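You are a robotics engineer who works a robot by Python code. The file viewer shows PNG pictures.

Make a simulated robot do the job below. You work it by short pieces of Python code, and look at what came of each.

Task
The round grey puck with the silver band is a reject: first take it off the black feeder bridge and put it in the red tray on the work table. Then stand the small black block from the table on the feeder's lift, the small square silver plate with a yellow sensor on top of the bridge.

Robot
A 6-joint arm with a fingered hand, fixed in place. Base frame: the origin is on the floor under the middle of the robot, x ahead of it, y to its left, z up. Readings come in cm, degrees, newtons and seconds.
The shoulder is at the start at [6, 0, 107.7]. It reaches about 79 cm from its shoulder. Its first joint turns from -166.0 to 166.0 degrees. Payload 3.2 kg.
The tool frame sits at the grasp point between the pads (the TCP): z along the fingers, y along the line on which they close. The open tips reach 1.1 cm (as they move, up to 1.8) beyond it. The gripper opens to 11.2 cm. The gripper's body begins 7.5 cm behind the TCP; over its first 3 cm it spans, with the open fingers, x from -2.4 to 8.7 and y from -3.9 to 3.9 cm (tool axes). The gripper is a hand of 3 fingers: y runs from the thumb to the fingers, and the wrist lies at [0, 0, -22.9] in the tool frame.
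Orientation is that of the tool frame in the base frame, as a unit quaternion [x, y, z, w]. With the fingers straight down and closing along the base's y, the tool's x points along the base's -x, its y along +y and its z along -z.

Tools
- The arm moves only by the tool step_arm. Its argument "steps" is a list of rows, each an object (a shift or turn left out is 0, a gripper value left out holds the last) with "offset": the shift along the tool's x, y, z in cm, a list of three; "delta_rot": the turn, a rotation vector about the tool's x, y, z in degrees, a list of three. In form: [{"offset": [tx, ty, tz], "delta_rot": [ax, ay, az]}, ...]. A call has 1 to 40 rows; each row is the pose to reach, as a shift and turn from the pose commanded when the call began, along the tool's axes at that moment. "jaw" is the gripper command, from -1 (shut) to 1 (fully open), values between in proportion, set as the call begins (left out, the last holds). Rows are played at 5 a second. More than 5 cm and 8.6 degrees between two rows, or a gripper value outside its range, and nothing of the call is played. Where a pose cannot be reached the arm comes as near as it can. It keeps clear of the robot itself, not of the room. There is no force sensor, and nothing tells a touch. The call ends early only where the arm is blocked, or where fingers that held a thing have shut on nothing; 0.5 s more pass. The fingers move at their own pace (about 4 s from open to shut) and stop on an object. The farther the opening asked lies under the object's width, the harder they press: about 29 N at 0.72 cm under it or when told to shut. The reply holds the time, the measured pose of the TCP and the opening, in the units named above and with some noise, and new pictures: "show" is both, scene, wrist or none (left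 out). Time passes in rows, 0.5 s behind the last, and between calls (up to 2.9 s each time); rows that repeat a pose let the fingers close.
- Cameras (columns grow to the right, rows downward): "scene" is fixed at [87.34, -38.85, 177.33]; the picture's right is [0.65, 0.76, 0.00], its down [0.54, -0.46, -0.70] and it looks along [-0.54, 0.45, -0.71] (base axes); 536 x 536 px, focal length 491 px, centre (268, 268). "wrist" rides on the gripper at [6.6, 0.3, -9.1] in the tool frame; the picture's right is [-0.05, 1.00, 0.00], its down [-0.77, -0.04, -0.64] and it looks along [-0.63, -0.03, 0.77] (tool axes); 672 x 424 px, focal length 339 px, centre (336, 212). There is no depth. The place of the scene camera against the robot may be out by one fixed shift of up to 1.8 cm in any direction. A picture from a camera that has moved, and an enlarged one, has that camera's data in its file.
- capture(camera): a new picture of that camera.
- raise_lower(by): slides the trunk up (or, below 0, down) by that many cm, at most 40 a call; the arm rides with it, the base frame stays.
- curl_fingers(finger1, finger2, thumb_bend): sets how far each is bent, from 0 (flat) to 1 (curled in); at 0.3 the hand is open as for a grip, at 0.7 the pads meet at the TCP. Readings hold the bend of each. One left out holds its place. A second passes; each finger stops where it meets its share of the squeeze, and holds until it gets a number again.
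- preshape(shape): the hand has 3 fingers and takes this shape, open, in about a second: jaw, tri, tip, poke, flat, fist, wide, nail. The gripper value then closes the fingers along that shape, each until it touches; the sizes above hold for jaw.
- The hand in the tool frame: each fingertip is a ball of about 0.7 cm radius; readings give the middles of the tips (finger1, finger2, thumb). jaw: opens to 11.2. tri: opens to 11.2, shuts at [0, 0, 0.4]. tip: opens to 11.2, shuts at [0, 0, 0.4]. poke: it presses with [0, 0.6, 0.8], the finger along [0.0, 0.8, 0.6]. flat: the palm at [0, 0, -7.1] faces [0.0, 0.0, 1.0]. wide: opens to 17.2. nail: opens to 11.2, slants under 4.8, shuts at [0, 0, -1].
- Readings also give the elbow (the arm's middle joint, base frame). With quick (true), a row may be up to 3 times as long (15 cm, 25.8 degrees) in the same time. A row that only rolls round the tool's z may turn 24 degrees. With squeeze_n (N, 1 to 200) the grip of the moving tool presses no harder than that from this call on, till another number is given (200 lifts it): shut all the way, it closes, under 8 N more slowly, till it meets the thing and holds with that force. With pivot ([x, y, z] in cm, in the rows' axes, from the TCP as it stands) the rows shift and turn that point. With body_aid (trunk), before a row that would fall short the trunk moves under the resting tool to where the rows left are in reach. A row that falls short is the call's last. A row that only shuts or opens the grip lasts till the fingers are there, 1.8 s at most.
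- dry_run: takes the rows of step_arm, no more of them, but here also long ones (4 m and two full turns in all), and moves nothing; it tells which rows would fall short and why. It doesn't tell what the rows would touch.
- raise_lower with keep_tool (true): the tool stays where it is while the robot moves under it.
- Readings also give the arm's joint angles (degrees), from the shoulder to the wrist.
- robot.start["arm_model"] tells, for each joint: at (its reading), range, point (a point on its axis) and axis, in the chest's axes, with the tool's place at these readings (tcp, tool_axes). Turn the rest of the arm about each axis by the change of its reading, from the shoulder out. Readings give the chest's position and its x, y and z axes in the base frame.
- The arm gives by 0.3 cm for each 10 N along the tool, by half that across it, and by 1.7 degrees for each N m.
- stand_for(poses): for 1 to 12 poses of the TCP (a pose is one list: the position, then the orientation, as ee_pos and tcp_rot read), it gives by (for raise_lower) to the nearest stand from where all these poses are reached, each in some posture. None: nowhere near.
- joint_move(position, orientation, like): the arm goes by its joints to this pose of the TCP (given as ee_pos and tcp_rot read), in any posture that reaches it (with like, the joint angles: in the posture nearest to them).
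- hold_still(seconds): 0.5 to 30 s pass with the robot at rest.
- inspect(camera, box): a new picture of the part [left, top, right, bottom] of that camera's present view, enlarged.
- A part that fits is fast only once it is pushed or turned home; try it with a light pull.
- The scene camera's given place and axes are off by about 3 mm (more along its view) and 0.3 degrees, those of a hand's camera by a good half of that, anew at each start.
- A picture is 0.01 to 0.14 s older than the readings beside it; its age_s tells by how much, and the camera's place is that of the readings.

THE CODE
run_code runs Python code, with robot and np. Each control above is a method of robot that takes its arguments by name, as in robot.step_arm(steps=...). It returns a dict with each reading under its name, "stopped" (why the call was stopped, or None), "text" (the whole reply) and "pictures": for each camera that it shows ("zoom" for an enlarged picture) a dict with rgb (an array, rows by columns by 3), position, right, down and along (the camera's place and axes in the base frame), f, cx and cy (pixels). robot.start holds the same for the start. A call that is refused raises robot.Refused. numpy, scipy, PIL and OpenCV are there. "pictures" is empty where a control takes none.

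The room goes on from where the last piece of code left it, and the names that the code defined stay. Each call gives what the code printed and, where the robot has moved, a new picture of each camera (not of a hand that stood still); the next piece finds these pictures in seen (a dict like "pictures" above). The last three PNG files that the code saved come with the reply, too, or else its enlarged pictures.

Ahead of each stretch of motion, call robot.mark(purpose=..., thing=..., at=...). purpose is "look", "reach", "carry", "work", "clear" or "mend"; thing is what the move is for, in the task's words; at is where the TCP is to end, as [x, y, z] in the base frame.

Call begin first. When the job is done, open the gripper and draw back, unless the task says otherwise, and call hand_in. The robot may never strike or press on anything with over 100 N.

Request:
begin()

```text
The code runs in /workdir/runs/start0.
time_s: 0.0
ee_pos: [26.61, -8.52, 127.06]
tcp_rot: [0.0, 1.0, 0.0, 0.001]
grip_width: 11.19
shape: jaw
bend: [0.3, 0.3, 0.3]
fingertips: [[0.99, 6.15, 0.52], [-0.97, 6.18, 0.56], [-0.01, -6.26, 0.43]]
joint angles: [22.6, -8.2, 0.0, 77.1, -57.2, 144.4, -169.8]
elbow: [5.44, 0.24, 137.38]
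trunk travel left (down, up): [-56.0, 3.0]
chest position: [-0.03, -0.08, 107.78]
chest axes: [[1.0, 0.0, 0.0001], [0.0, 1.0, -0.0001], [-0.0001, 0.0001, 1.0]]
at 0 s; pictures: scene, wrist
```

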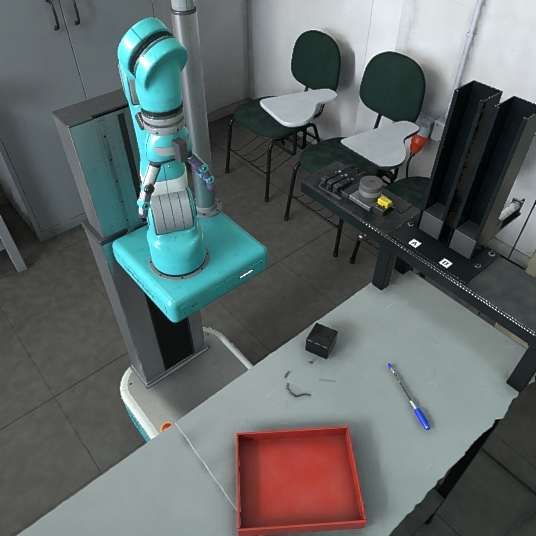

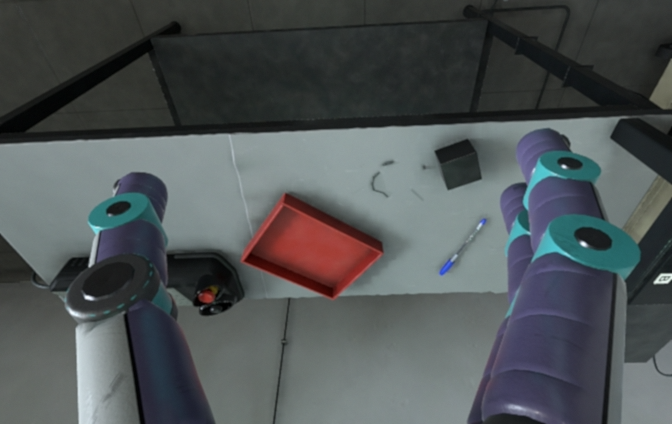

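```python
s=robot.start
print({k:v for k,v in s.items() if k not in('pictures','text')})
for c,p in s['pictures'].items(): print(c,{k:v for k,v in p.items() if k!='rgb'})
from PIL import Image
r=robot.inspect(camera='scene',box=[300,140,420,260]);z1=r['pictures']['zoom'];Image.fromarray(z1['rgb']).save('a.png');print({k:v for k,v in z1.items() if k!='rgb'},z1['rgb'].shape)
r=robot.inspect(camera='scene',box=[280,300,370,390]);z2=r['pictures']['zoom'];Image.fromarray(z2['rgb']).save('b.png')
r=robot.inspect(camera='scene',box=[280,60,536,316]);z3=r['pictures']['zoom'];Image.fromarray(z3['rgb']).save('c.png')
```

```text
{'stopped': None, 'time_s': 0.0, 'ee_pos': [26.61, -8.52, 127.06], 'tcp_rot': [0.0, 1.0, 0.0, 0.001], 'grip_width': 11.19, 'shape': 'jaw', 'bend': [0.3, 0.3, 0.3], 'fingertips': [[0.99, 6.15, 0.52], [-0.97, 6.18, 0.56], [-0.01, -6.26, 0.43]], 'joint angles': [22.6, -8.2, 0.0, 77.1, -57.2, 144.4, -169.8], 'elbow': [5.44, 0.24, 137.38], 'trunk travel left (down, up)': [-56.0, 3.0], 'chest position': [-0.03, -0.08, 107.78], 'chest axes': [[1.0, 0.0, 0.0001], [0.0, 1.0, -0.0001], [-0.0001, 0.0001, 1.0]], 'arm_model': {'at': [22.58, -8.2, 0.0, 77.08, -57.21, 144.36, -169.79], 'range': [[-164.0, 164.0], [-84.0, 118.0], [0.0, 0.0], [2.0, 147.0], [-164.0, 164.0], [-164.0, 164.0], [-172.0, 172.0]], 'point': [[6.01, -0.01, -15.22], [6.01, -0.01, 0.01], [4.84, 0.48, 8.79], [5.21, 0.32, 29.76], [11.29, -2.2, 35.94], [26.59, -8.57, 42.33], [26.6, -8.56, 35.33]], 'axis': [[-0.0001, 0.0001, -1.0], [0.384, 0.9233, 0.0], [0.0, 0.0, 0.0], [0.384, 0.9233, 0.0], [0.8614, -0.3583, 0.3601], [0.853, 0.1532, -0.4989], [0.0013, 0.0006, -1.0]], 'slides': [False, False, False, False, False, False, False], 'tcp': [26.62, -8.55, 19.46], 'tool_axes': [[-1.0, 0.0007, -0.0013], [0.0007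, 1.0, 0.0006], [0.0013, 0.0006, -1.0]]}}
scene {'position': array([ 87.34, -38.85, 177.33]), 'right': array([0.6461, 0.7632, 0.    ]), 'down': array([ 0.5426, -0.4594, -0.7032]), 'along': array([-0.5367,  0.4544, -0.711 ]), 'f': 491.2, 'cx': 268.0, 'cy': 268.0, 'age_s': 0.097}
wrist {'position': array([ 20.1 ,  -8.39, 136.06]), 'right': array([0.0482, 0.9989, 0.0011]), 'down': array([ 0.77  , -0.0379,  0.637 ]), 'along': array([ 0.6363, -0.0298, -0.7709]), 'f': 339.3, 'cx': 336.0, 'cy': 212.0, 'age_s': 0.044}
{'position': array([ 87.34, -38.85, 177.33]), 'right': array([0.6461, 0.7632, 0.    ]), 'down': array([ 0.5426, -0.4594, -0.7032]), 'along': array([-0.5367,  0.4544, -0.711 ]), 'f': 2194.1, 'cx': -142.9, 'cy': 571.7, 'age_s': 0.097} (536, 536, 3)
at 0 s; pictures: a.png, b.png, c.png
```

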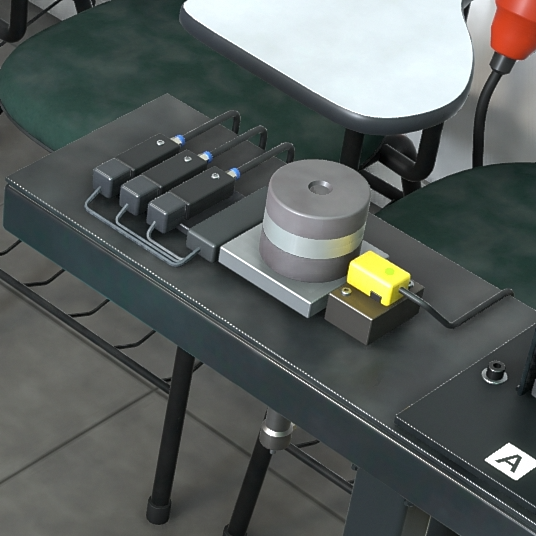

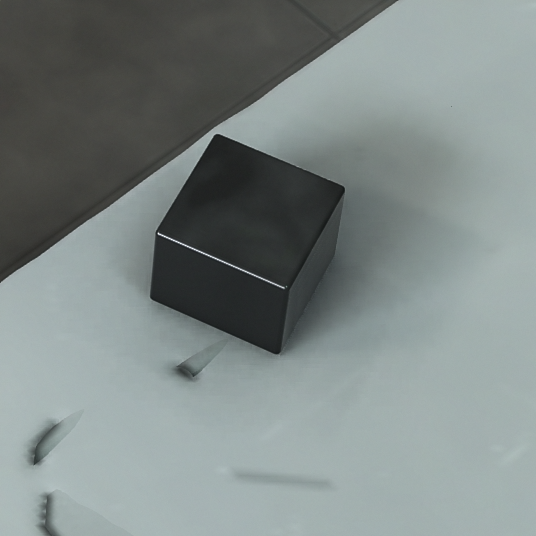

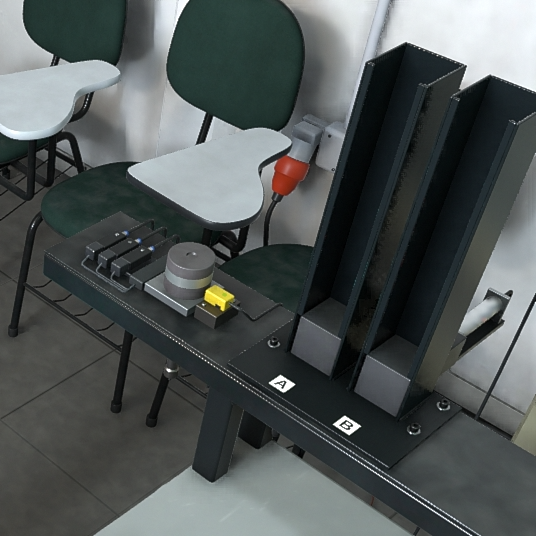

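```python
r=robot.inspect(camera='wrist',box=[410,120,520,200]);w1=r['pictures']['zoom'];Image.fromarray(w1['rgb']).save('a.png');print(w1['rgb'].shape)
r=robot.inspect(camera='wrist',box=[220,170,420,320]);w2=r['pictures']['zoom'];Image.fromarray(w2['rgb']).save('b.png');print(w2['rgb'].shape)
r=robot.inspect(camera='scene',box=[220,376,380,536]);z4=r['pictures']['zoom'];Image.fromarray(z4['rgb']).save('c.png')
```

```text
(424, 672, 3)
(424, 672, 3)
at 0 s; pictures: a.png, b.png, c.png
```

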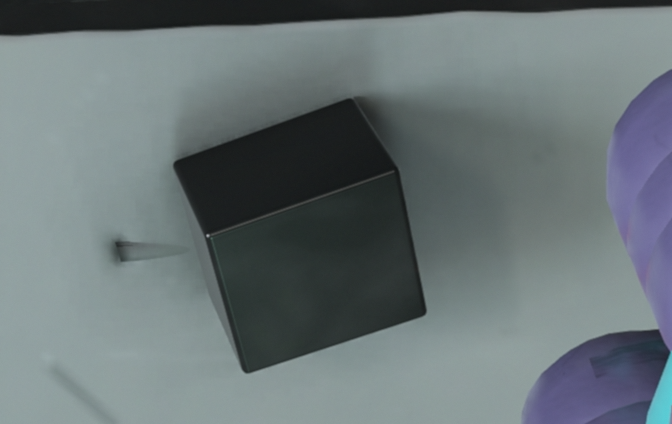

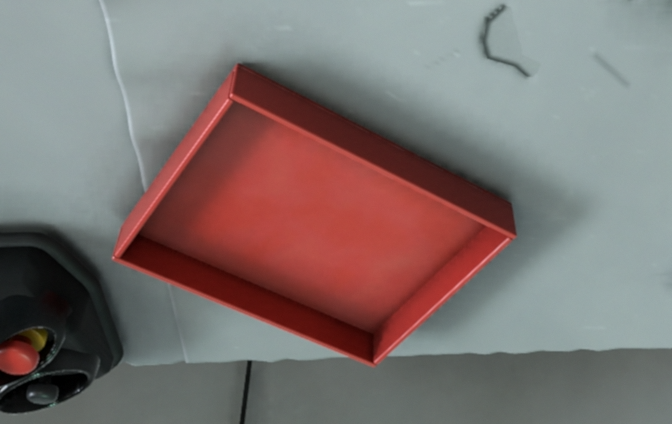

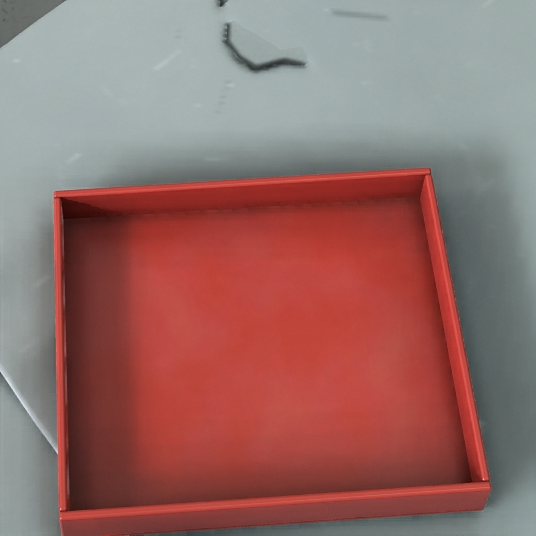

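```python
def ray(p,u,v):
    d=np.array(p['along'])+(u-p['cx'])/p['f']*np.array(p['right'])+(v-p['cy'])/p['f']*np.array(p['down'])
    return np.array(p['position'],float),d/np.linalg.norm(d)
def tri(*rs):
    A=np.zeros((3,3));b=np.zeros(3)
    for o,d in rs:
        M=np.eye(3)-np.outer(d,d);A+=M;b+=M@o
    x=np.linalg.solve(A,b)
    return x,[np.round((x-o)-d*((x-o)@d),2) for o,d in rs]
def onz(p,u,v,z):
    o,d=ray(p,u,v);return o+d*(z-o[2])/d[2]
def proj(p,X):
    d=np.array(X)-p['position'];return np.array([p['cx']+p['f']*(d@p['right'])/(d@p['along']),p['cy']+p['f']*(d@p['down'])/(d@p['along'])])
np.set_printoptions(precision=2,suppress=True)
for a,b in [((208,236),(157,234)),((398,170),(217,134)),((427,315),(345,187)),((245,373),(288,289)),((174,164),(150,298)),((120,252),(186,371))]:
    print(tri(ray(w1,*a),ray(z2,*b)))
print()
for a,b in [((231,95),(54,192)),((516,236),(430,169)),((375,365),(490,483)),((112,259),(60,512)),((528,75),(305,64))]:
    print(tri(ray(w2,*a),ray(z4,*b)))
```

```text
(array([46.19,  5.71, 95.18]), [array([0.1 , 0.51, 0.23]), array([-0.1 , -0.51, -0.23])])
(array([44.42, 10.34, 95.17]), [array([0.07, 0.5 , 0.26]), array([-0.07, -0.5 , -0.26])])
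(array([49.02, 12.1 , 95.18]), [array([0.06, 0.49, 0.28]), array([-0.06, -0.49, -0.28])])
(array([50.76,  7.45, 95.21]), [array([0.09, 0.54, 0.27]), array([-0.09, -0.54, -0.27])])
(array([46.15,  5.66, 91.42]), [array([0.11, 0.53, 0.22]), array([-0.11, -0.53, -0.22])])
(array([49.11,  4.56, 91.27]), [array([0.12, 0.56, 0.23]), array([-0.12, -0.56, -0.23])])

(array([ 52.53, -17.59,  94.57]), [array([0.24, 0.58, 0.05]), array([-0.24, -0.58, -0.05])])
(array([64.67, -1.44, 94.52]), [array([0.13, 0.56, 0.22]), array([-0.13, -0.56, -0.22])])
(array([ 77.26, -10.92,  94.74]), [array([0.17, 0.61, 0.19]), array([-0.17, -0.61, -0.19])])
(array([ 65.14, -27.  ,  94.81]), [array([0.28, 0.61, 0.02]), array([-0.28, -0.61, -0.02])])
(array([54.52, -0.76, 91.25]), [array([0.16, 0.6 , 0.21]), array([-0.16, -0.6 , -0.21])])
at 0 s; pictures: none, as the robot has not moved
```

```python
from scipy.spatial.transform import Rotation as Rot
from PIL import ImageDraw
r=robot.inspect(camera='scene',box=[125,135,225,235]);z5=r['pictures']['zoom']
im=Image.fromarray(z5['rgb']).resize((1072,1072),Image.LANCZOS);d=ImageDraw.Draw(im)
R=Rot.from_quat(r['tcp_rot'] if 'tcp_rot' in r else s['tcp_rot'])
for t in s['fingertips']:
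    X=np.array(s['ee_pos'])+R.apply(t);u,v=proj(z5,X)*2;print(X,u,v)
    d.ellipse([u-3,v-3,u+3,v+3],outline='red')
im.save('a.png')
print(r.keys())
```

```text
[ 25.62  -2.37 126.54] 794.4933398971078 534.1552809797913
[ 27.58  -2.34 126.5 ] 865.7341339573103 590.2680263169636
[ 26.62 -14.78 126.63] 152.54830574383277 873.1181675509329
dict_keys(['stopped', 'text', '5.36 times; it has an f, cx and cy of its own', 'pictures'])
at 0 s; pictures: a.png
```

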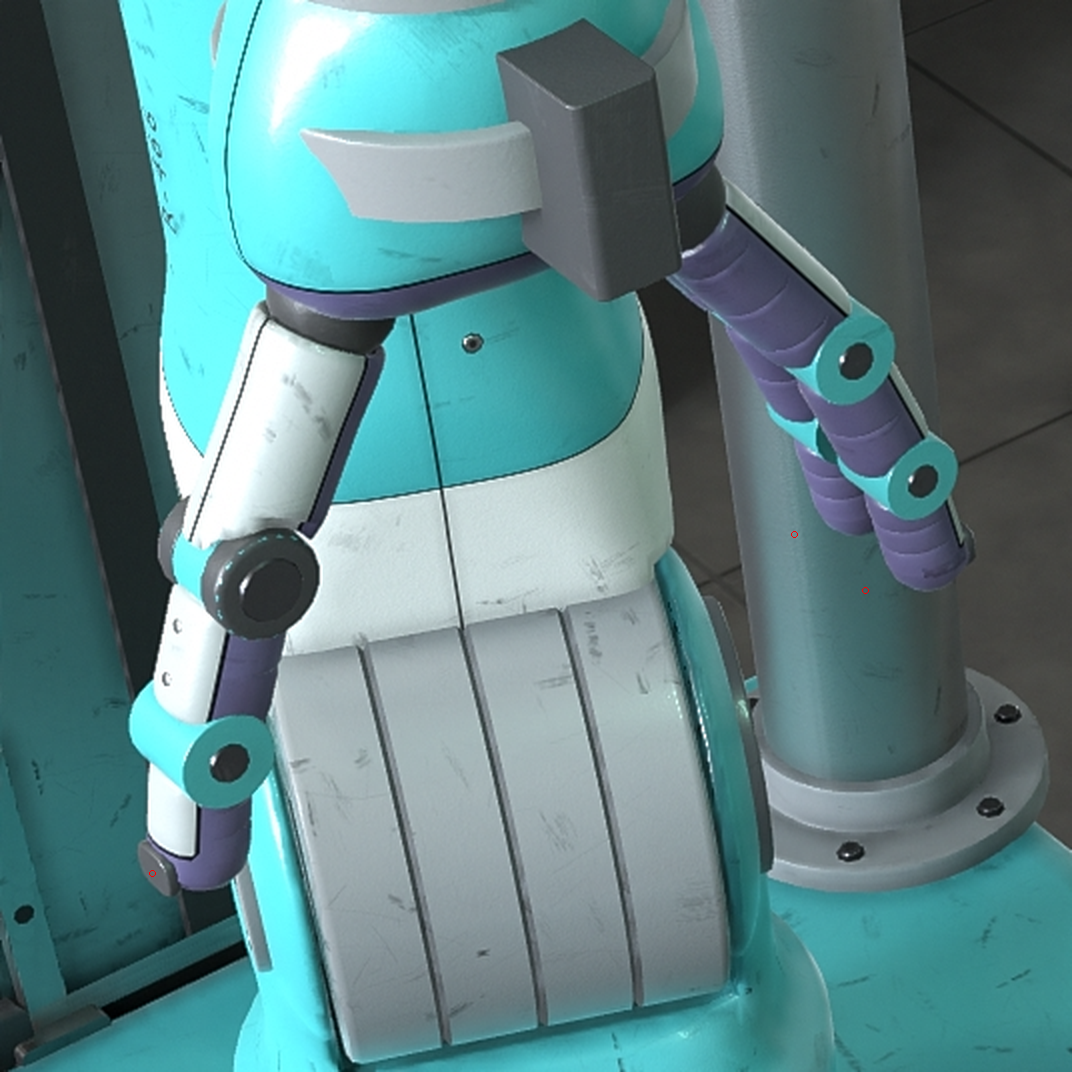

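```python
r=robot.inspect(camera='wrist',box=[572,235,672,315]);w3=r['pictures']['zoom'];Image.fromarray(w3['rgb']).save('a.png')
r=robot.inspect(camera='scene',box=[400,215,490,305]);z6=r['pictures']['zoom'];Image.fromarray(z6['rgb']).save('b.png')
r=robot.inspect(camera='scene',box=[335,155,425,245]);z7=r['pictures']['zoom'];Image.fromarray(z7['rgb']).resize((1072,1072),Image.LANCZOS).save('c.png')
```

```text
at 0 s; pictures: a.png, b.png, c.png
```

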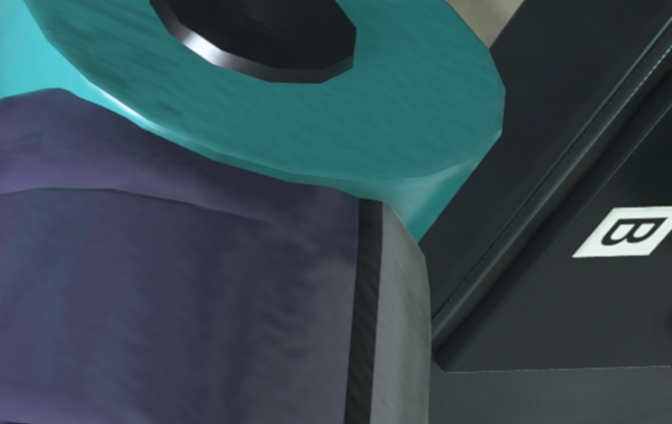

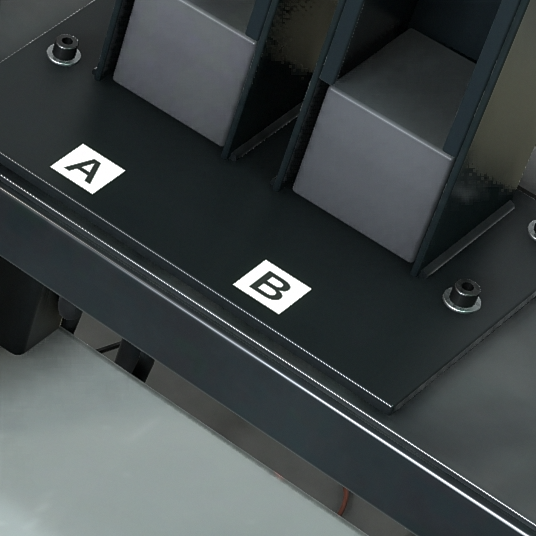

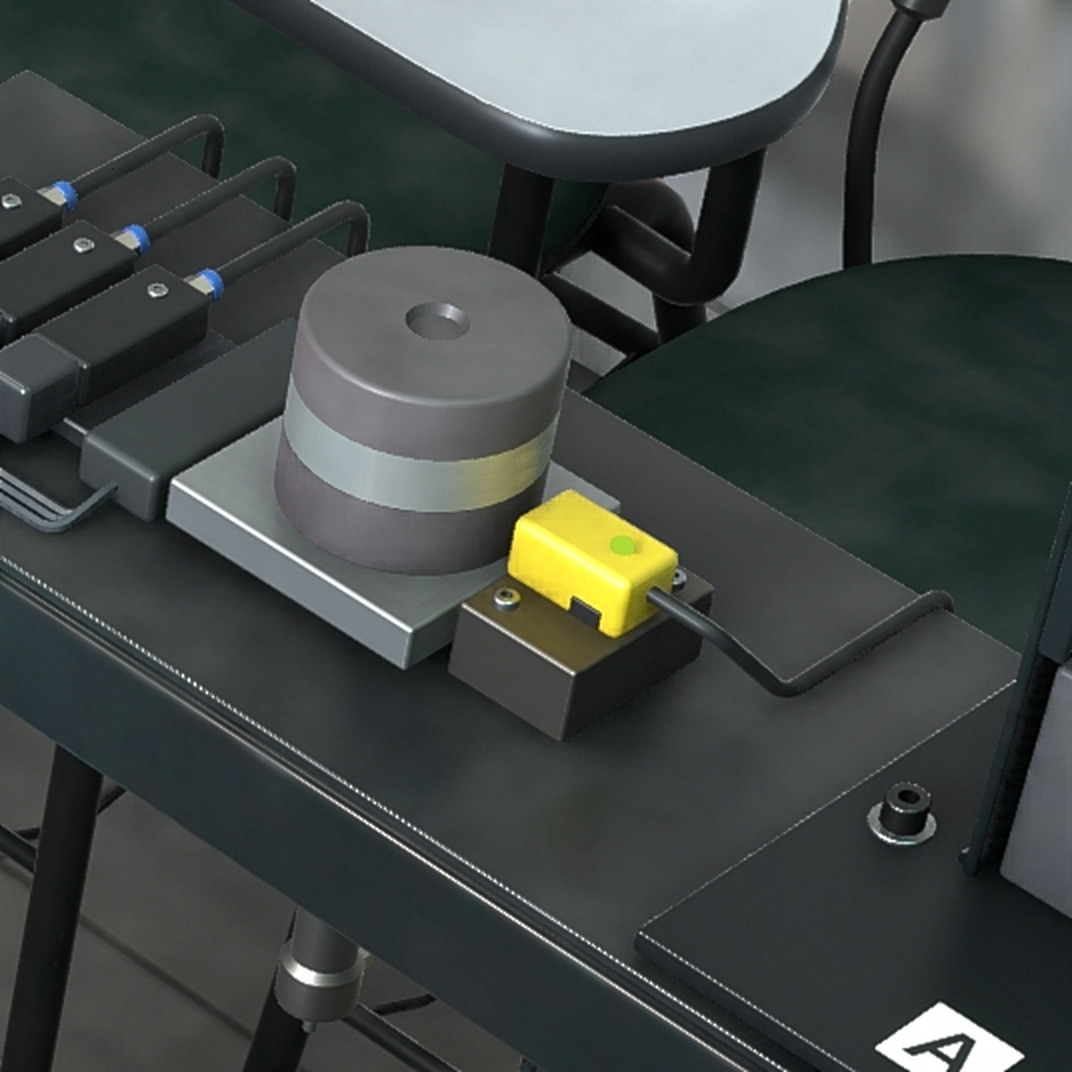

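```python
SH=np.array([-0.22,-1.05,-0.47])
def S(p,sh=None):
    q=dict(p);q['position']=np.array(p['position'])+(SH if sh is None else sh);return q
for a,b in [((572,257),(279,314)),((613,208),(233,285)),((648,255),(311,288)),((443,370),(393,406))]:
    print(tri(ray(w3,*a),ray(S(z6),*b)))
print()
for a,b in [((208,236),(157,234)),((398,170),(217,134)),((427,315),(345,187)),((245,373),(288,289)),((174,164),(150,298)),((120,252),(186,371))]:
    print(tri(ray(w1,*a),ray(S(z2),*b)))
print()
for a,b in [((231,95),(54,192)),((516,236),(430,169)),((375,365),(490,483)),((112,259),(60,512)),((528,75),(305,64))]:
    print(tri(ray(w2,*a),ray(S(z4),*b)))
```

```text
(array([ 57.71,  31.51, 107.68]), [array([ 0.01, -0.04, -0.05]), array([-0.01,  0.04,  0.05])])
(array([ 55.88,  31.51, 107.65]), [array([ 0.01, -0.04, -0.05]), array([-0.01,  0.04,  0.05])])
(array([ 57.69,  33.31, 107.71]), [array([ 0.01, -0.04, -0.04]), array([-0.01,  0.04,  0.04])])
(array([ 62.57,  30.87, 107.57]), [array([ 0.  , -0.02, -0.02]), array([-0.  ,  0.02,  0.02])])

(array([46.07,  5.18, 94.96]), [array([-0.  , -0.02, -0.01]), array([0.  , 0.02, 0.01])])
(array([44.29,  9.79, 94.99]), [array([-0.  , -0.01, -0.01]), array([0.  , 0.01, 0.01])])
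(array([48.87, 11.54, 95.02]), [array([-0.  , -0.01, -0.01]), array([0.  , 0.01, 0.01])])
(array([50.63,  6.91, 95.01]), [array([0.  , 0.02, 0.01]), array([-0.  , -0.02, -0.01])])
(array([46.04,  5.14, 91.18]), [array([-0., -0., -0.]), array([0., 0., 0.])])
(array([49.01,  4.03, 91.03]), [array([0.01, 0.03, 0.01]), array([-0.01, -0.03, -0.01])])

(array([ 52.56, -18.16,  94.23]), [array([0.03, 0.08, 0.01]), array([-0.03, -0.08, -0.01])])
(array([64.58, -1.97, 94.28]), [array([0.01, 0.02, 0.01]), array([-0.01, -0.02, -0.01])])
(array([ 77.2 , -11.46,  94.51]), [array([0.02, 0.07, 0.02]), array([-0.02, -0.07, -0.02])])
(array([ 65.19, -27.6 ,  94.55]), [array([0.06, 0.13, 0.  ]), array([-0.06, -0.13, -0.  ])])
(array([54.44, -1.28, 90.98]), [array([0.02, 0.07, 0.02]), array([-0.02, -0.07, -0.02])])
at 0 s; pictures: none, as the robot has not moved
```

```python
Z=S(z7)
def o7(u,v,z): return onz(Z,u/2,v/2,z)
def height(p,ub,vb,zb,ut,vt):
    B=onz(p,ub,vb,zb);x,_=tri((B,np.array([0,0,1.])),ray(p,ut,vt));return B,x
zb=107.2
print('base plate',height(Z,636/2,949/2,zb,638/2,933/2))
print('lift',height(Z,404/2,669/2,zb,411/2,631/2))
print('sensor base',height(Z,562/2,742/2,zb,576/2,674/2))
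zl=height(Z,404/2,669/2,zb,411/2,631/2)[1][2]
for uv in[(411,631),(172,480),(621,502)]: print(o7(*uv,zl))
print('puck bottom front',o7(410,574,zl), 'left',o7(275,485,zl))
for z in (111.5,112,112.5,113): print(z,o7(437,321,z),np.linalg.norm(o7(299,318,z)-o7(572,332,z)),o7(430,405,z),o7(440,246,z))
print('sensor top',[o7(*uv,110.6) for uv in[(517,520),(570,489),(679,555),(625,590)]])
Z3=S(z3)
print('mag A',height(Z3,289,352,107.65,369,62))
print('bridge corners',onz(Z3,45,252,zb),onz(Z3,121,212,zb),onz(Z3,500,533,zb))
print(robot.start['text'])
```

```text
base plate (array([ 43.52,  30.74, 107.2 ]), array([ 43.51,  30.73, 107.57]))
lift (array([ 35.48,  33.6 , 107.2 ]), array([ 35.48,  33.6 , 108.11]))
sensor base (array([ 38.83,  34.21, 107.2 ]), array([ 38.83,  34.21, 108.81]))
[ 35.48  33.6  108.11]
[ 29.36  33.61 108.11]
[ 35.43  39.7  108.11]
puck bottom front [ 34.31  34.9  108.11] left [ 30.76  35.01 108.11]
111.5 [ 32.04  37.49 111.5 ] 5.13675962834183 [ 33.73  35.36 111.5 ] [ 30.43  39.4  111.5 ]
112 [ 32.46  36.9  112.  ] 5.097463731552186 [ 34.14  34.78 112.  ] [ 30.87  38.8  112.  ]
112.5 [ 32.88  36.3  112.5 ] 5.058167834762532 [ 34.55  34.21 112.5 ] [ 31.3   38.19 112.5 ]
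113 [ 33.3   35.71 113.  ] 5.018871937972893 [ 34.96  33.63 113.  ] [ 31.73  37.58 113.  ]
sensor top [array([ 36.42,  34.92, 110.6 ]), array([ 36.43,  36.4 , 110.6 ]), array([ 39.04,  36.39, 110.6 ]), array([ 39.07,  34.83, 110.6 ])]
mag A (array([ 46.54,  36.81, 107.65]), array([ 46.45,  36.76, 138.65]))
bridge corners [ 16.99  30.1  107.2 ] [ 16.88  42.8  107.2 ] [ 73.2   31.81 107.2 ]
time_s: 0.0
ee_pos: [26.61, -8.52, 127.06]
tcp_rot: [0.0, 1.0, 0.0, 0.001]
grip_width: 11.19
shape: jaw
bend: [0.3, 0.3, 0.3]
fingertips: [[0.99, 6.15, 0.52], [-0.97, 6.18, 0.56], [-0.01, -6.26, 0.43]]
joint angles: [22.6, -8.2, 0.0, 77.1, -57.2, 144.4, -169.8]
elbow: [5.44, 0.24, 137.38]
trunk travel left (down, up): [-56.0, 3.0]
chest position: [-0.03, -0.08, 107.78]
chest axes: [[1.0, 0.0, 0.0001], [0.0, 1.0, -0.0001], [-0.0001, 0.0001, 1.0]]
at 0 s; pictures: none, as the robot has not moved
```

```python
from scipy.spatial.transform import Slerp
from scipy.optimize import least_squares
R0=Rot.from_quat([0,1,0,0])
def ori(yaw=0,tilt=0,roll=0): # tilt>0: fingers point outward (+x before yaw)
    return Rot.from_euler('z',yaw,degrees=True)*Rot.from_euler('y',-tilt,degrees=True)*Rot.from_euler('x',roll,degrees=True)*R0
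cmd={'p':np.array(s['ee_pos']),'R':Rot.from_quat(s['tcp_rot'])}
def rows(poses,frm=None):
    p0,Rr=(cmd['p'],cmd['R']) if frm is None else frm
    return [{'offset':[float(x) for x in Rr.inv().apply(np.array(p)-p0)],'delta_rot':[float(x) for x in (Rr.inv()*R).as_rotvec(degrees=True)]} for p,R in poses]
am=s['arm_model']
def fk(q):
    P=np.array(am['tcp'],float);M=np.array(am['tool_axes']).T
    for i in range(6,-1,-1):
        a=np.array(am['axis'][i]);n=np.linalg.norm(a)
        if n<.5: continue
        Rr=Rot.from_rotvec(a/n*np.radians(q[i]-am['at'][i]));o=np.array(am['point'][i])
        P=o+Rr.apply(P-o);M=Rr.as_matrix()@M
    return P+np.array(s['chest position']),Rot.from_matrix(M)
def ik(p,R,q0):
    def f(x):
        q=np.insert(x,2,0);P,Q=fk(q);return np.r_[P-p,(Q.inv()*R).as_rotvec()*20]
    r=least_squares(f,np.delete(np.array(q0,float),2));return np.insert(r.x,2,0),r.cost
print(ori(0,20).apply([0,0,1]))
route=[([30,36.8,119],ori(0,18)),([32.5,36.8,110.8],ori(0,18)),([32.5,36.8,117],ori(0,18)),([36,22,117],ori(0,18)),([64,-15,103],ori(-10,18)),([64,-15,94],ori(-10,18)),([62,-15,103],ori(-10,18)),([47.5,8.3,103],ori(21,0)),([47.5,8.3,93.7],ori(21,0)),([40,18,116],ori(10,0)),([32.4,36.7,116],ori(0,0)),([32.4,36.7,110.8],ori(0,0))]
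q=am['at'];pp,RR=cmd['p'],cmd['R']
for p,R in route:
    sl=Slerp([0,1],Rot.concatenate([RR,R]))
    for t in np.linspace(0,1,6)[1:]:
        q,c=ik(pp+(np.array(p)-pp)*t,sl(t),q)
    pp,RR=np.array(p,float),R
    print(p,q,round(c,3))
print(robot.dry_run(steps=rows(route))['text'])
```

```text
[ 0.34  0.   -0.94]
[30, 36.8, 119] [-65.32  24.49   0.    56.46 -52.51 111.29 -62.36] 0.0
[32.5, 36.8, 110.8] [-62.2   24.58   0.    74.37 -41.96  86.92 -49.43] 0.0
[32.5, 36.8, 117] [-62.2   26.06   0.    58.41 -49.14 105.33 -61.42] 0.0
[36, 22, 117] [-43.9    4.26   0.    89.36 -38.51  87.54 -69.44] 0.0
[64, -15, 103] [  15.01   57.87    0.     30.54  -24.02   87.6  -120.85] 0.0
[64, -15, 94] [  15.01   58.32    0.     49.3   -15.39   63.78 -113.17] 0.0
[62, -15, 103] [  15.59   49.18    0.     47.76  -19.75   76.88 -117.78] 0.0
[47.5, 8.3, 103] [ -11.42   27.89    0.     83.7   -23.12   80.95 -122.7 ] 0.0
[47.5, 8.3, 93.7] [ -11.42   35.01    0.     93.18  -16.29   60.59 -115.88] 0.0
[40, 18, 116] [ -28.     18.32    0.     70.17  -36.38  111.64 -108.38] 0.0
[32.4, 36.7, 116] [-54.32  37.99   0.    37.43 -48.35 132.02 -84.03] 0.0
[32.4, 36.7, 110.8] [-54.31  33.48   0.    57.18 -34.82 108.55 -70.51] 0.0
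every row is in reach
fingertips at the last pose, as now bent (base frame): [[31.4, 42.9, 110.4], [33.4, 42.9, 110.4], [32.4, 30.4, 110.5]]
at 0 s; pictures: scene, wrist
```

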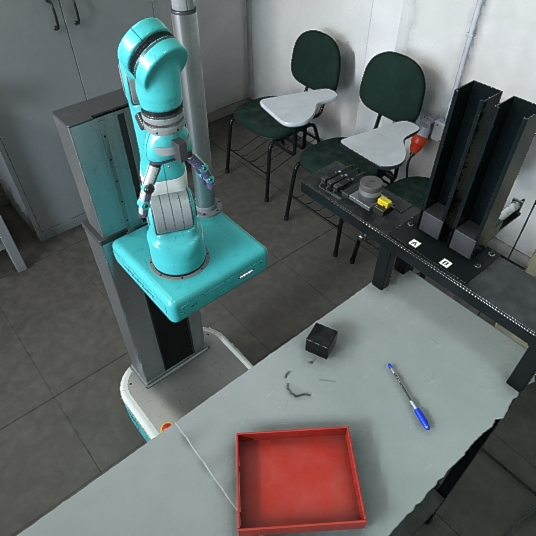

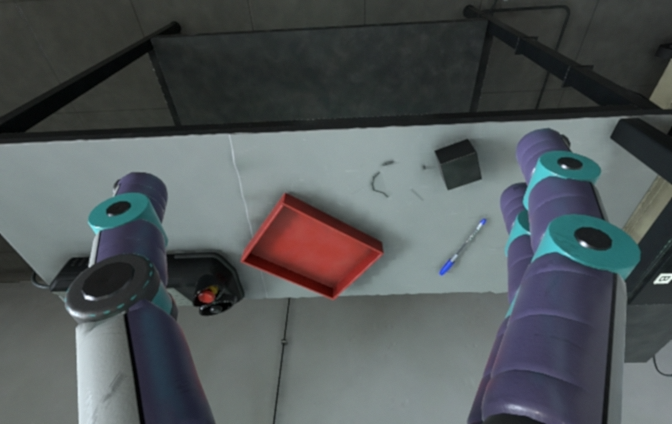

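```python
def path(wps,R1,step=3.6,blend=6,rot=(0,1),acc=1.2):
    P=[cmd['p']]+[np.array(w,float) for w in wps]
    pts=[P[0]]
    for i in range(1,len(P)-1):
        a,b,c=P[i-1],P[i],P[i+1];la=np.linalg.norm(a-b);lc=np.linalg.norm(c-b)
        bl=blend[i-1] if hasattr(blend,'__len__') else blend
        ra=min(bl,la*(0.95 if i==1 else .5));rc=min(bl,lc*(0.95 if i==len(P)-2 else .5))
        A=b+(a-b)/la*ra;C=b+(c-b)/lc*rc
        for t in np.linspace(0,1,20): pts.append((1-t)**2*A+2*t*(1-t)*b+t*t*C)
    pts.append(P[-1]);pts=np.array(pts)
    sl=np.r_[0,np.cumsum(np.linalg.norm(np.diff(pts,axis=0),axis=1))];L=sl[-1]
    for n in range(1,41):
        k=np.arange(n);v=np.minimum(step,np.minimum((k+.7)*acc,(n-k-.5)*acc))
        if v.sum()>=L: break
    ss=np.cumsum(v)/v.sum()*L
    sr=Slerp([0,1],Rot.concatenate([cmd['R'],R1]));out=[]
    for x in ss:
        t=float(np.clip((x/L-rot[0])/(rot[1]-rot[0]),0,1));t=t*t*(3-2*t)
        out.append((np.array([np.interp(x,sl,pts[:,j]) for j in range(3)]),sr(t)))
    return out
def play(ps,**kw):
    r=robot.step_arm(steps=rows(ps),**kw)
    cmd['p'],cmd['R']=ps[-1]
    print({k:r.get(k) for k in('stopped','time_s','ee_pos','tcp_rot','grip_width','bend','fingertips','joint angles')})
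    print('cmd',cmd['p'],'rot err',(cmd['R'].inv()*Rot.from_quat(r['tcp_rot'])).as_rotvec(degrees=True))
    return r
Rp=ori(0,15)
pre=np.array([32.5,36.8,110.8])-Rp.apply([0,0,6.0])
robot.mark(purpose='reach',thing='round grey puck with the silver band',at=[float(x) for x in pre])
ps=path([pre-Rp.apply([0,0,5])],Rp,blend=8,rot=(0,.9))
print(len(ps),np.array([p for p,_ in ps]))
r=play(ps,jaw=0.55)
```

```text
16 [[ 26.66  -7.72 126.96]
 [ 26.79  -5.77 126.72]
 [ 27.    -2.68 126.33]
 [ 27.23   0.75 125.91]
 [ 27.46   4.18 125.48]
 [ 27.69   7.62 125.05]
 [ 27.92  11.05 124.63]
 [ 28.15  14.48 124.2 ]
 [ 28.39  17.92 123.77]
 [ 28.62  21.35 123.35]
 [ 28.85  24.78 122.92]
 [ 29.08  28.22 122.49]
 [ 29.31  31.65 122.07]
 [ 29.5   34.51 121.71]
 [ 29.61  36.23 121.5 ]
 [ 29.65  36.8  121.43]]
{'stopped': None, 'time_s': 3.6, 'ee_pos': [29.73, 36.79, 121.46], 'tcp_rot': [0.003, 0.992, 0.001, 0.129], 'grip_width': 8.42, 'bend': [0.39, 0.39, 0.4], 'fingertips': [[0.99, 4.99, 0.43], [-1.06, 5.02, 0.42], [0.04, -5.12, 0.26]], 'joint angles': [-64.1, 28.9, 0.0, 42.2, -59.0, 127.5, -74.7]}
cmd [ 29.65  36.8  121.43] rot err [-0.07  0.18  0.36]
at 4 s; pictures: scene, wrist
```

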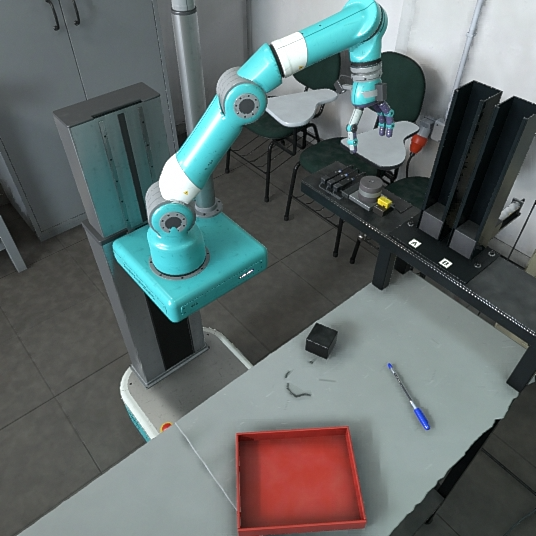

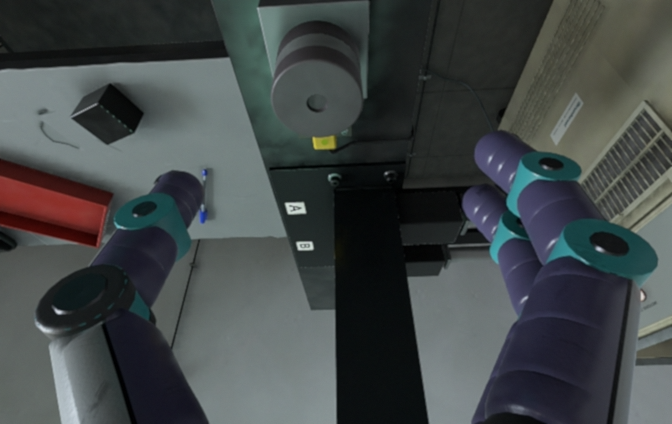

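```python
r=robot.inspect(camera='wrist',box=[190,0,444,160]);w4=r['pictures']['zoom'];Image.fromarray(w4['rgb']).resize((1344,848),Image.LANCZOS).save('a.png')
r=robot.inspect(camera='wrist',box=[30,70,165,155]);w5=r['pictures']['zoom'];Image.fromarray(w5['rgb']).save('b.png')
r=robot.inspect(camera='wrist',box=[255,160,413,260]);w6=r['pictures']['zoom'];Image.fromarray(w6['rgb']).save('c.png')
```

```text
at 4 s; pictures: a.png, b.png, c.png
```

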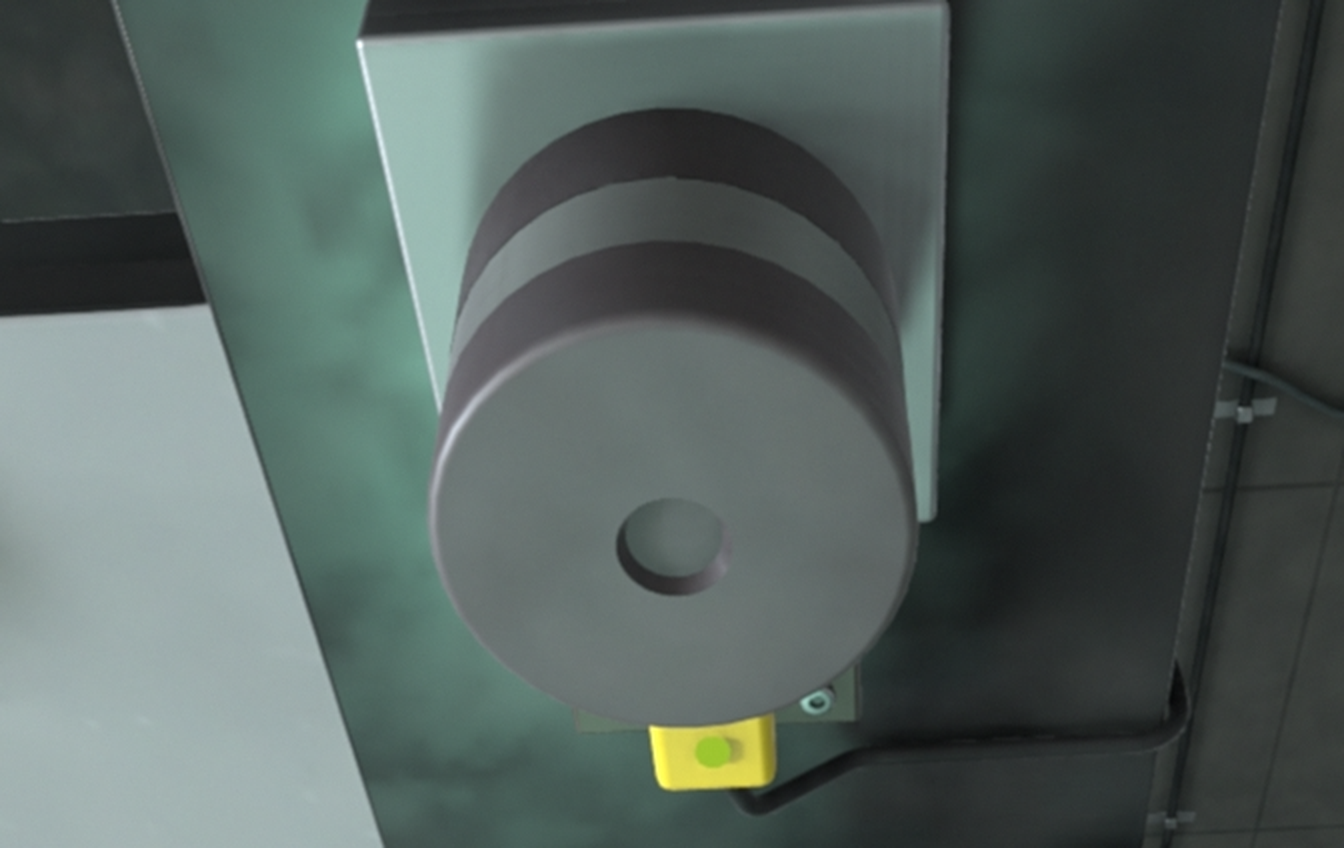

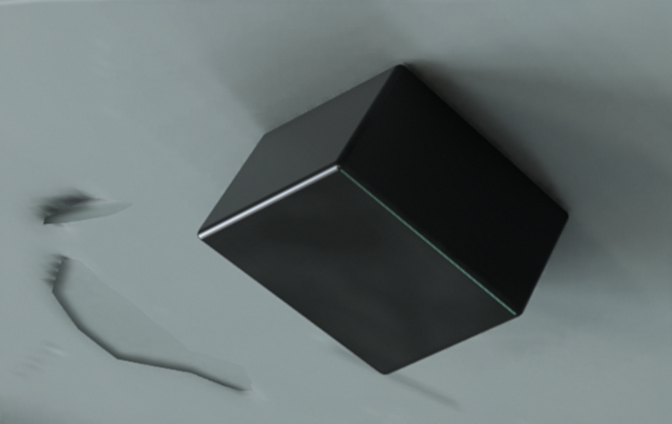

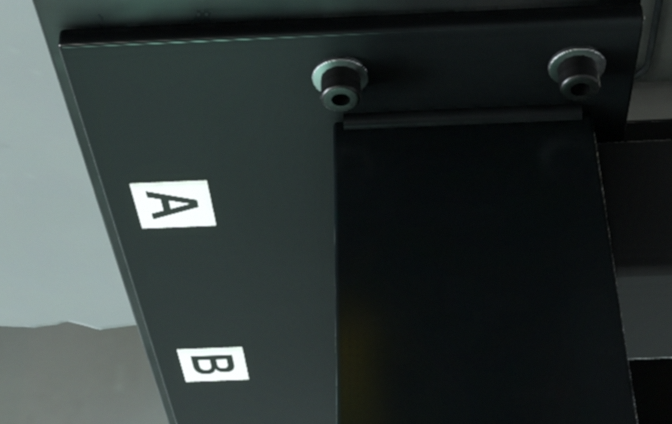

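```python
for n,a,b in [('hole',(674,547),(437,321)),('pl--',(358,40),(172,480)),('pl++',(937,521),(621,502)),('led',(713,752),(624,544))]:
    print(n,tri(ray(w4,a[0]/2,a[1]/2),ray(Z,b[0]/2,b[1]/2)))
print(onz(w4,948/2,2/2,108.1))
for a,b,c in [((208,236),(157,234),(199,236)),((398,170),(217,134),(339,166)),((427,315),(345,187),(519,316)),((245,373),(288,289),(385,375))]:
    print(tri(ray(w1,*a),ray(w5,*c)),tri(ray(w1,*a),ray(w5,*c),ray(S(z2),*b))[0])
print('B',tri(ray(w3,572,257),ray(w6,185,382)),tri(ray(w6,185,382),ray(S(z6),279,314)))
```

```text
hole (array([ 32.95,  35.79, 112.67]), [array([0.16, 0.2 , 0.1 ]), array([-0.16, -0.2 , -0.1 ])])
pl-- (array([ 29.6 ,  32.79, 108.62]), [array([0.23, 0.22, 0.05]), array([-0.23, -0.22, -0.05])])
pl++ (array([ 35.74,  38.86, 108.58]), [array([0.12, 0.17, 0.11]), array([-0.12, -0.17, -0.11])])
led (array([ 37.95,  35.8 , 110.38]), [array([0.14, 0.2 , 0.12]), array([-0.14, -0.2 , -0.12])])
[ 29.54  38.68 108.1 ]
(array([45.48,  4.91, 95.8 ]), [array([-0.05, -0.  , -0.04]), array([0.05, 0.  , 0.04])]) [45.9   4.89 95.36]
(array([43.74,  9.41, 95.84]), [array([-0.05, -0.  , -0.03]), array([0.05, 0.  , 0.03])]) [44.13  9.44 95.42]
(array([48.24, 11.13, 95.86]), [array([-0.03, -0.  , -0.03]), array([0.03, 0.  , 0.03])]) [48.7  11.18 95.43]
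(array([50.02,  6.6 , 95.76]), [array([-0.03, -0.  , -0.02]), array([0.03, 0.  , 0.02])]) [50.46  6.62 95.38]
B (array([ 57.08,  30.89, 108.16]), [array([-0.02, -0.  , -0.03]), array([0.02, 0.  , 0.03])]) (array([ 57.79,  30.93, 107.89]), [array([0.09, 0.15, 0.12]), array([-0.09, -0.15, -0.12])])
at 4 s; pictures: none, as the robot has not moved
```

```python
r=robot.inspect(camera='scene',box=[325,75,415,165]);z8=r['pictures']['zoom']
im=Image.fromarray(z8['rgb']).resize((1072,1072),Image.LANCZOS);d=ImageDraw.Draw(im)
R=Rot.from_quat([0.003, 0.992, 0.001, 0.129]);tips2=[]
for t in [[0.99, 4.99, 0.43], [-1.06, 5.02, 0.42], [0.04, -5.12, 0.26]]:
    X=np.array([29.73, 36.79, 121.46])+R.apply(t);u,v=proj(S(z8),X)*2;print(X,u,v);tips2.append(X)
    d.ellipse([u-3,v-3,u+3,v+3],outline='red')
im.save('a.png')
for w in (s['pictures']['wrist'],w1,w2,w3,seen['wrist'],w4,w5,w6): print(w['position'],np.round(w['right'],4).tolist(),np.round(w['along'],4).tolist())
```

```text
[ 28.91  41.79 120.8 ] 658.3194000612282 693.3999764272276
[ 30.89  41.8  121.34] 747.0775340777332 709.6751339226948
[ 29.73  31.67 121.18] 318.3464051503379 884.8991490379033
[ 20.1   -8.39 136.06] [0.0482, 0.9989, 0.0011] [0.6363, -0.0298, -0.7709]
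[ 20.1   -8.39 136.06] [0.0482, 0.9989, 0.0011] [0.6363, -0.0298, -0.7709]
[ 20.1   -8.39 136.06] [0.0482, 0.9989, 0.0011] [0.6363, -0.0298, -0.7709]
[ 20.1   -8.39 136.06] [0.0482, 0.9989, 0.0011] [0.6363, -0.0298, -0.7709]
[ 21.02  36.99 128.46] [0.0498, 0.9987, 0.0138] [0.8127, -0.0324, -0.5818]
[ 21.02  36.99 128.46] [0.0498, 0.9987, 0.0138] [0.8127, -0.0324, -0.5818]
[ 21.02  36.99 128.46] [0.0498, 0.9987, 0.0138] [0.8127, -0.0324, -0.5818]
[ 21.02  36.99 128.46] [0.0498, 0.9987, 0.0138] [0.8127, -0.0324, -0.5818]
at 4 s; pictures: a.png
```

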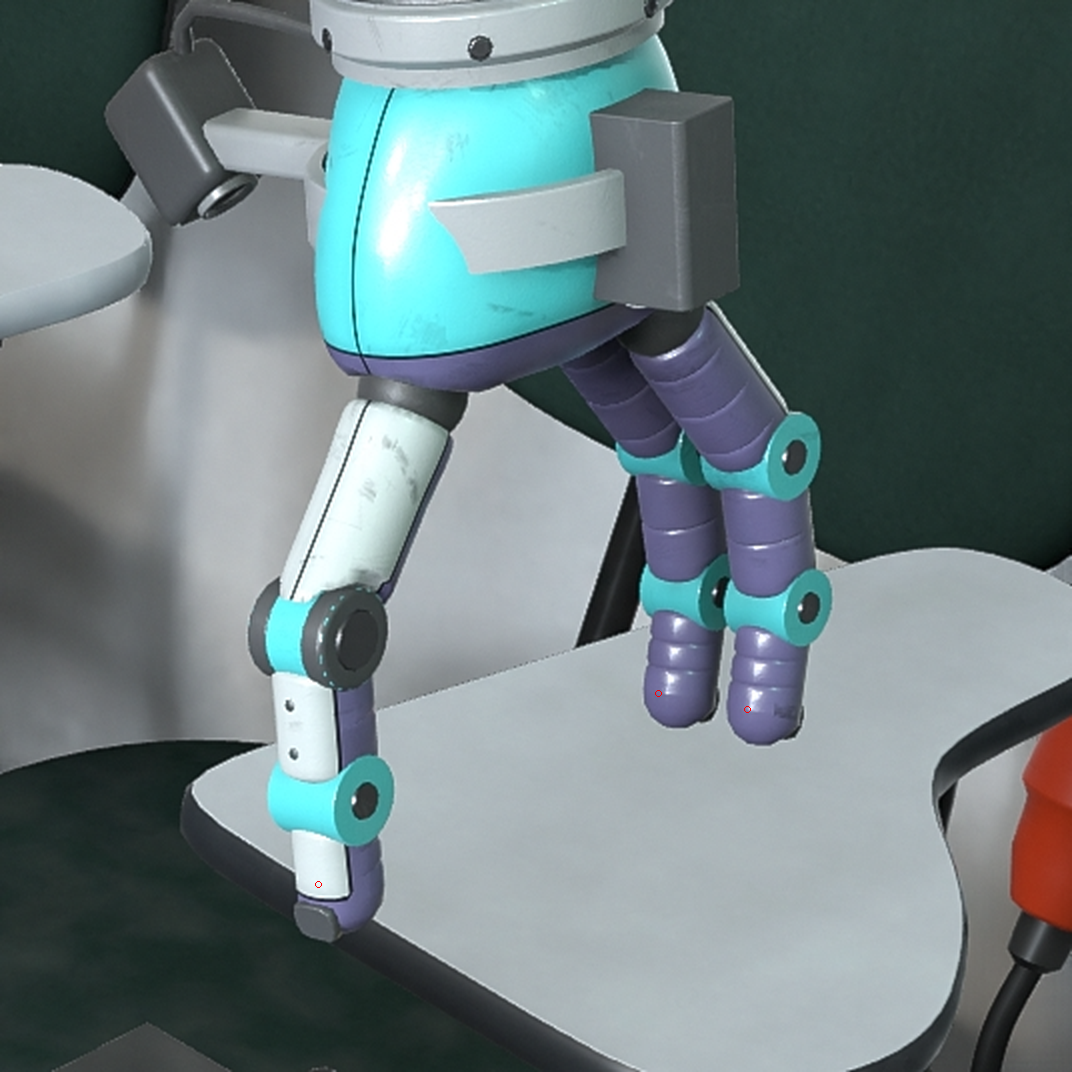

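```python
Rw={0:Rot.from_quat(s['tcp_rot']),1:Rot.from_quat([0.003, 0.992, 0.001, 0.129])}
obs=[] # name,pic,key,u,v
def add(n,*os_):
    for p,k,u,v in os_: obs.append((n,p,k,u,v))
for i,(a,b,c) in enumerate([((208,236),(157,234),(199,236)),((398,170),(217,134),(339,166)),((427,315),(345,187),(519,316)),((245,373),(288,289),(385,375))]):
    add('blk%d'%i,(w1,0,*a),(z2,'s',*b),(w5,1,*c))
add('blkb0',(w1,0,174,164),(z2,'s',150,298),(w5,1,265,134))
add('blkb1',(w1,0,355,97),(w5,1,401,64))
for i,(a,b) in enumerate([((231,95),(54,192)),((516,236),(430,169)),((375,365),(490,483)),((112,259),(60,512))]): add('tray%d'%i,(w2,0,*a),(z4,'s',*b))
add('scr',(w2,0,528,75),(z4,'s',305,64),(w5,1,247,390))
add('B0',(w3,0,572,257),(z6,'s',279,314),(w6,1,185,382))
add('B1',(w3,0,613,208),(z6,'s',233,285),(w6,1,176,348))
add('B2',(w3,0,648,255),(z6,'s',311,288),(w6,1,249,380))
add('A0',(z6,'s',92,194),(w6,1,141,228));add('A1',(z6,'s',51,167),(w6,1,129,183));add('A2',(z6,'s',125,170),(w6,1,217,226))
for n,a,b in [('hole',(674,547),(437,321)),('pl--',(358,40),(172,480)),('pl++',(937,521),(621,502)),('led',(713,752),(624,544))]:
    add(n,(w4,1,a[0]/2,a[1]/2),(z7,'s',b[0]/2,b[1]/2))
known=[(np.array(X),z5,u/2,v/2) for X,(u,v) in zip([[25.62,-2.37,126.54],[27.58,-2.34,126.5],[26.62,-14.78,126.63]],[(848,495),(922,548),(205,845)])]
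known+=[(X,z8,u/2,v/2) for X,(u,v) in zip(tips2,[(678,693),(762,709),(345,893)])]
def corr(p,k,c):
    q=dict(p)
    if k=='s': dp=c[0:3];dR=Rot.from_rotvec(c[3:6],degrees=True)
    else:
        dp=Rw[k].apply(c[6:9])+c[12+6*k:15+6*k];dR=Rot.from_rotvec(Rw[k].apply(c[9:12])+c[15+6*k:18+6*k],degrees=True)
    q['position']=p['position']+dp
    for a in('right','down','along'): q[a]=dR.apply(np.array(p[a]))
    return q
def ba():
    names=list(dict.fromkeys(o[0] for o in obs));nc=12+6*len(Rw)
    sig=np.array([1.]*3+[.2]*3+[.15]*3+[.15]*3+([.05]*3+[.15]*3)*len(Rw))
    def pts(c):
        rs={n:[] for n in names};cache={}
        for n,p,k,u,v in obs:
            if id(p) not in cache: cache[id(p)]=corr(p,k,c)
            rs[n].append(ray(cache[id(p)],u,v))
        return {n:tri(*rs[n]) for n in names}
    def f(c):
        res=[c/sig]
        for n,(x,e) in pts(c).items(): res+= [a/.04 for a in e]
        for X,p,u,v in known:
            o,d=ray(corr(p,'s',c),u,v);res.append(((X-o)-d*((X-o)@d))/.15)
        return np.concatenate(res)
    r=least_squares(f,np.zeros(nc));print(r.cost,r.x.reshape(-1,6))
    P=pts(r.x)
    for n,(x,e) in P.items(): print(n,x,round(float(np.abs(e).max()),2))
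    return r.x,{n:v[0] for n,v in P.items()}
def tri(*rs):
    A=np.zeros((3,3));b=np.zeros(3)
    for o,d in rs:
        M=np.eye(3)-np.outer(d,d);A+=M;b+=M@o
    x=np.linalg.solve(A,b)
    return x,[(x-o)-d*((x-o)@d) for o,d in rs]
C,P=ba()
```

```text
14.887857683306185 [[-1.02 -0.47 -0.96 -0.02  0.01  0.04]
 [-0.26  0.11  0.26 -0.02 -0.01 -0.08]
 [ 0.01 -0.01 -0.01  0.01 -0.04  0.1 ]
 [ 0.03  0.02 -0.01  0.01  0.03 -0.02]]
blk0 [45.78  5.09 95.58] 0.03
blk1 [44.03  9.6  95.63] 0.01
blk2 [48.53 11.33 95.65] 0.02
blk3 [50.28  6.82 95.6 ] 0.02
blkb0 [45.74  5.07 91.79] 0.05
blkb1 [43.93  9.64 91.87] 0.0
tray0 [ 52.21 -17.83  94.8 ] 0.0
tray1 [64.03 -1.87 94.81] 0.01
tray2 [ 76.5  -11.18  94.98] 0.0
tray3 [ 64.69 -27.11  95.05] 0.01
scr [54.07 -1.21 91.61] 0.05
B0 [ 57.23  31.08 108.01] 0.01
B1 [ 55.42  31.09 107.97] 0.01
B2 [ 57.21  32.9  108.02] 0.02
A0 [ 49.63  31.06 107.99] 0.0
A1 [ 47.85  31.09 107.98] 0.01
A2 [ 49.62  32.91 108.02] 0.01
hole [ 32.76  35.77 112.87] 0.0
pl-- [ 29.52  32.81 108.82] 0.0
pl++ [ 35.52  38.77 108.86] 0.01
led [ 37.67  35.79 110.59] 0.01
at 4 s; pictures: none, as the robot has not moved
```

```python
g=np.array([32.55,35.8,111.3])
robot.mark(purpose='reach',thing='round grey puck with the silver band',at=g.tolist())
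ps=path([g-Rp.apply([0,0,5]),g],Rp,step=2.5,blend=4,acc=1.0)
r=play(ps)
```

```text
{'stopped': None, 'time_s': 5.3, 'ee_pos': [32.57, 35.88, 111.34], 'tcp_rot': [0.002, 0.992, 0.001, 0.129], 'grip_width': 8.42, 'bend': [0.39, 0.39, 0.4], 'fingertips': [[0.99, 4.99, 0.43], [-1.06, 5.02, 0.42], [0.04, -5.12, 0.26]], 'joint angles': [-59.9, 23.7, 0.0, 73.4, -39.8, 90.0, -53.9]}
cmd [ 32.55  35.8  111.3 ] rot err [-0.08  0.18  0.24]
at 5 s; pictures: scene, wrist
```

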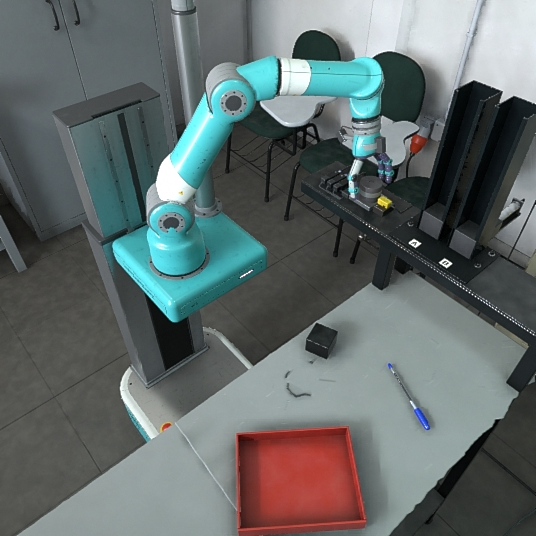

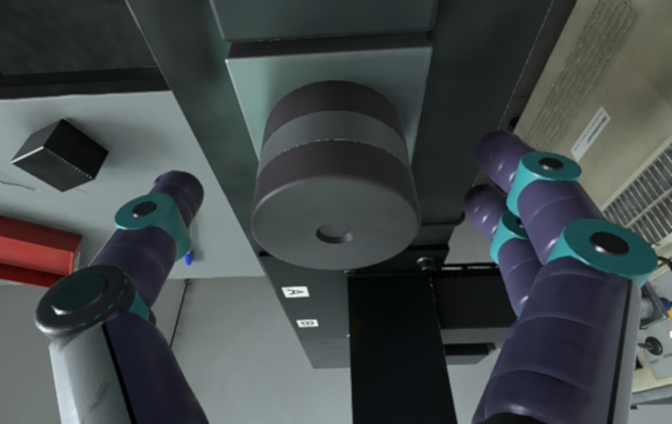

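```python
Rw[2]=Rot.from_quat(r['tcp_rot'])
w7=robot.inspect(camera='wrist',box=[130,20,542,280])['pictures']['zoom'];Image.fromarray(w7['rgb']).resize((1344,848),Image.LANCZOS).save('a.png')
w8=robot.inspect(camera='wrist',box=[0,110,143,200])['pictures']['zoom'];Image.fromarray(w8['rgb']).save('b.png')
z9=robot.inspect(camera='scene',box=[325,135,415,225])['pictures']['zoom'];Image.fromarray(z9['rgb']).resize((1072,1072),Image.LANCZOS).save('c.png')
C2=np.r_[C,np.zeros(6)]
for n in('hole','pl--'): print(n,2*proj(corr(w7,2,C2),P[n]))
for i in range(4): print(proj(corr(w8,2,C2),P['blk%d'%i]))
```

```text
hole [673.08 696.54]
pl-- [315.65 131.09]
[ 53.2  251.12]
[207.04 177.23]
[446.3  331.15]
[297.   390.46]
at 5 s; pictures: a.png, b.png, c.png
```

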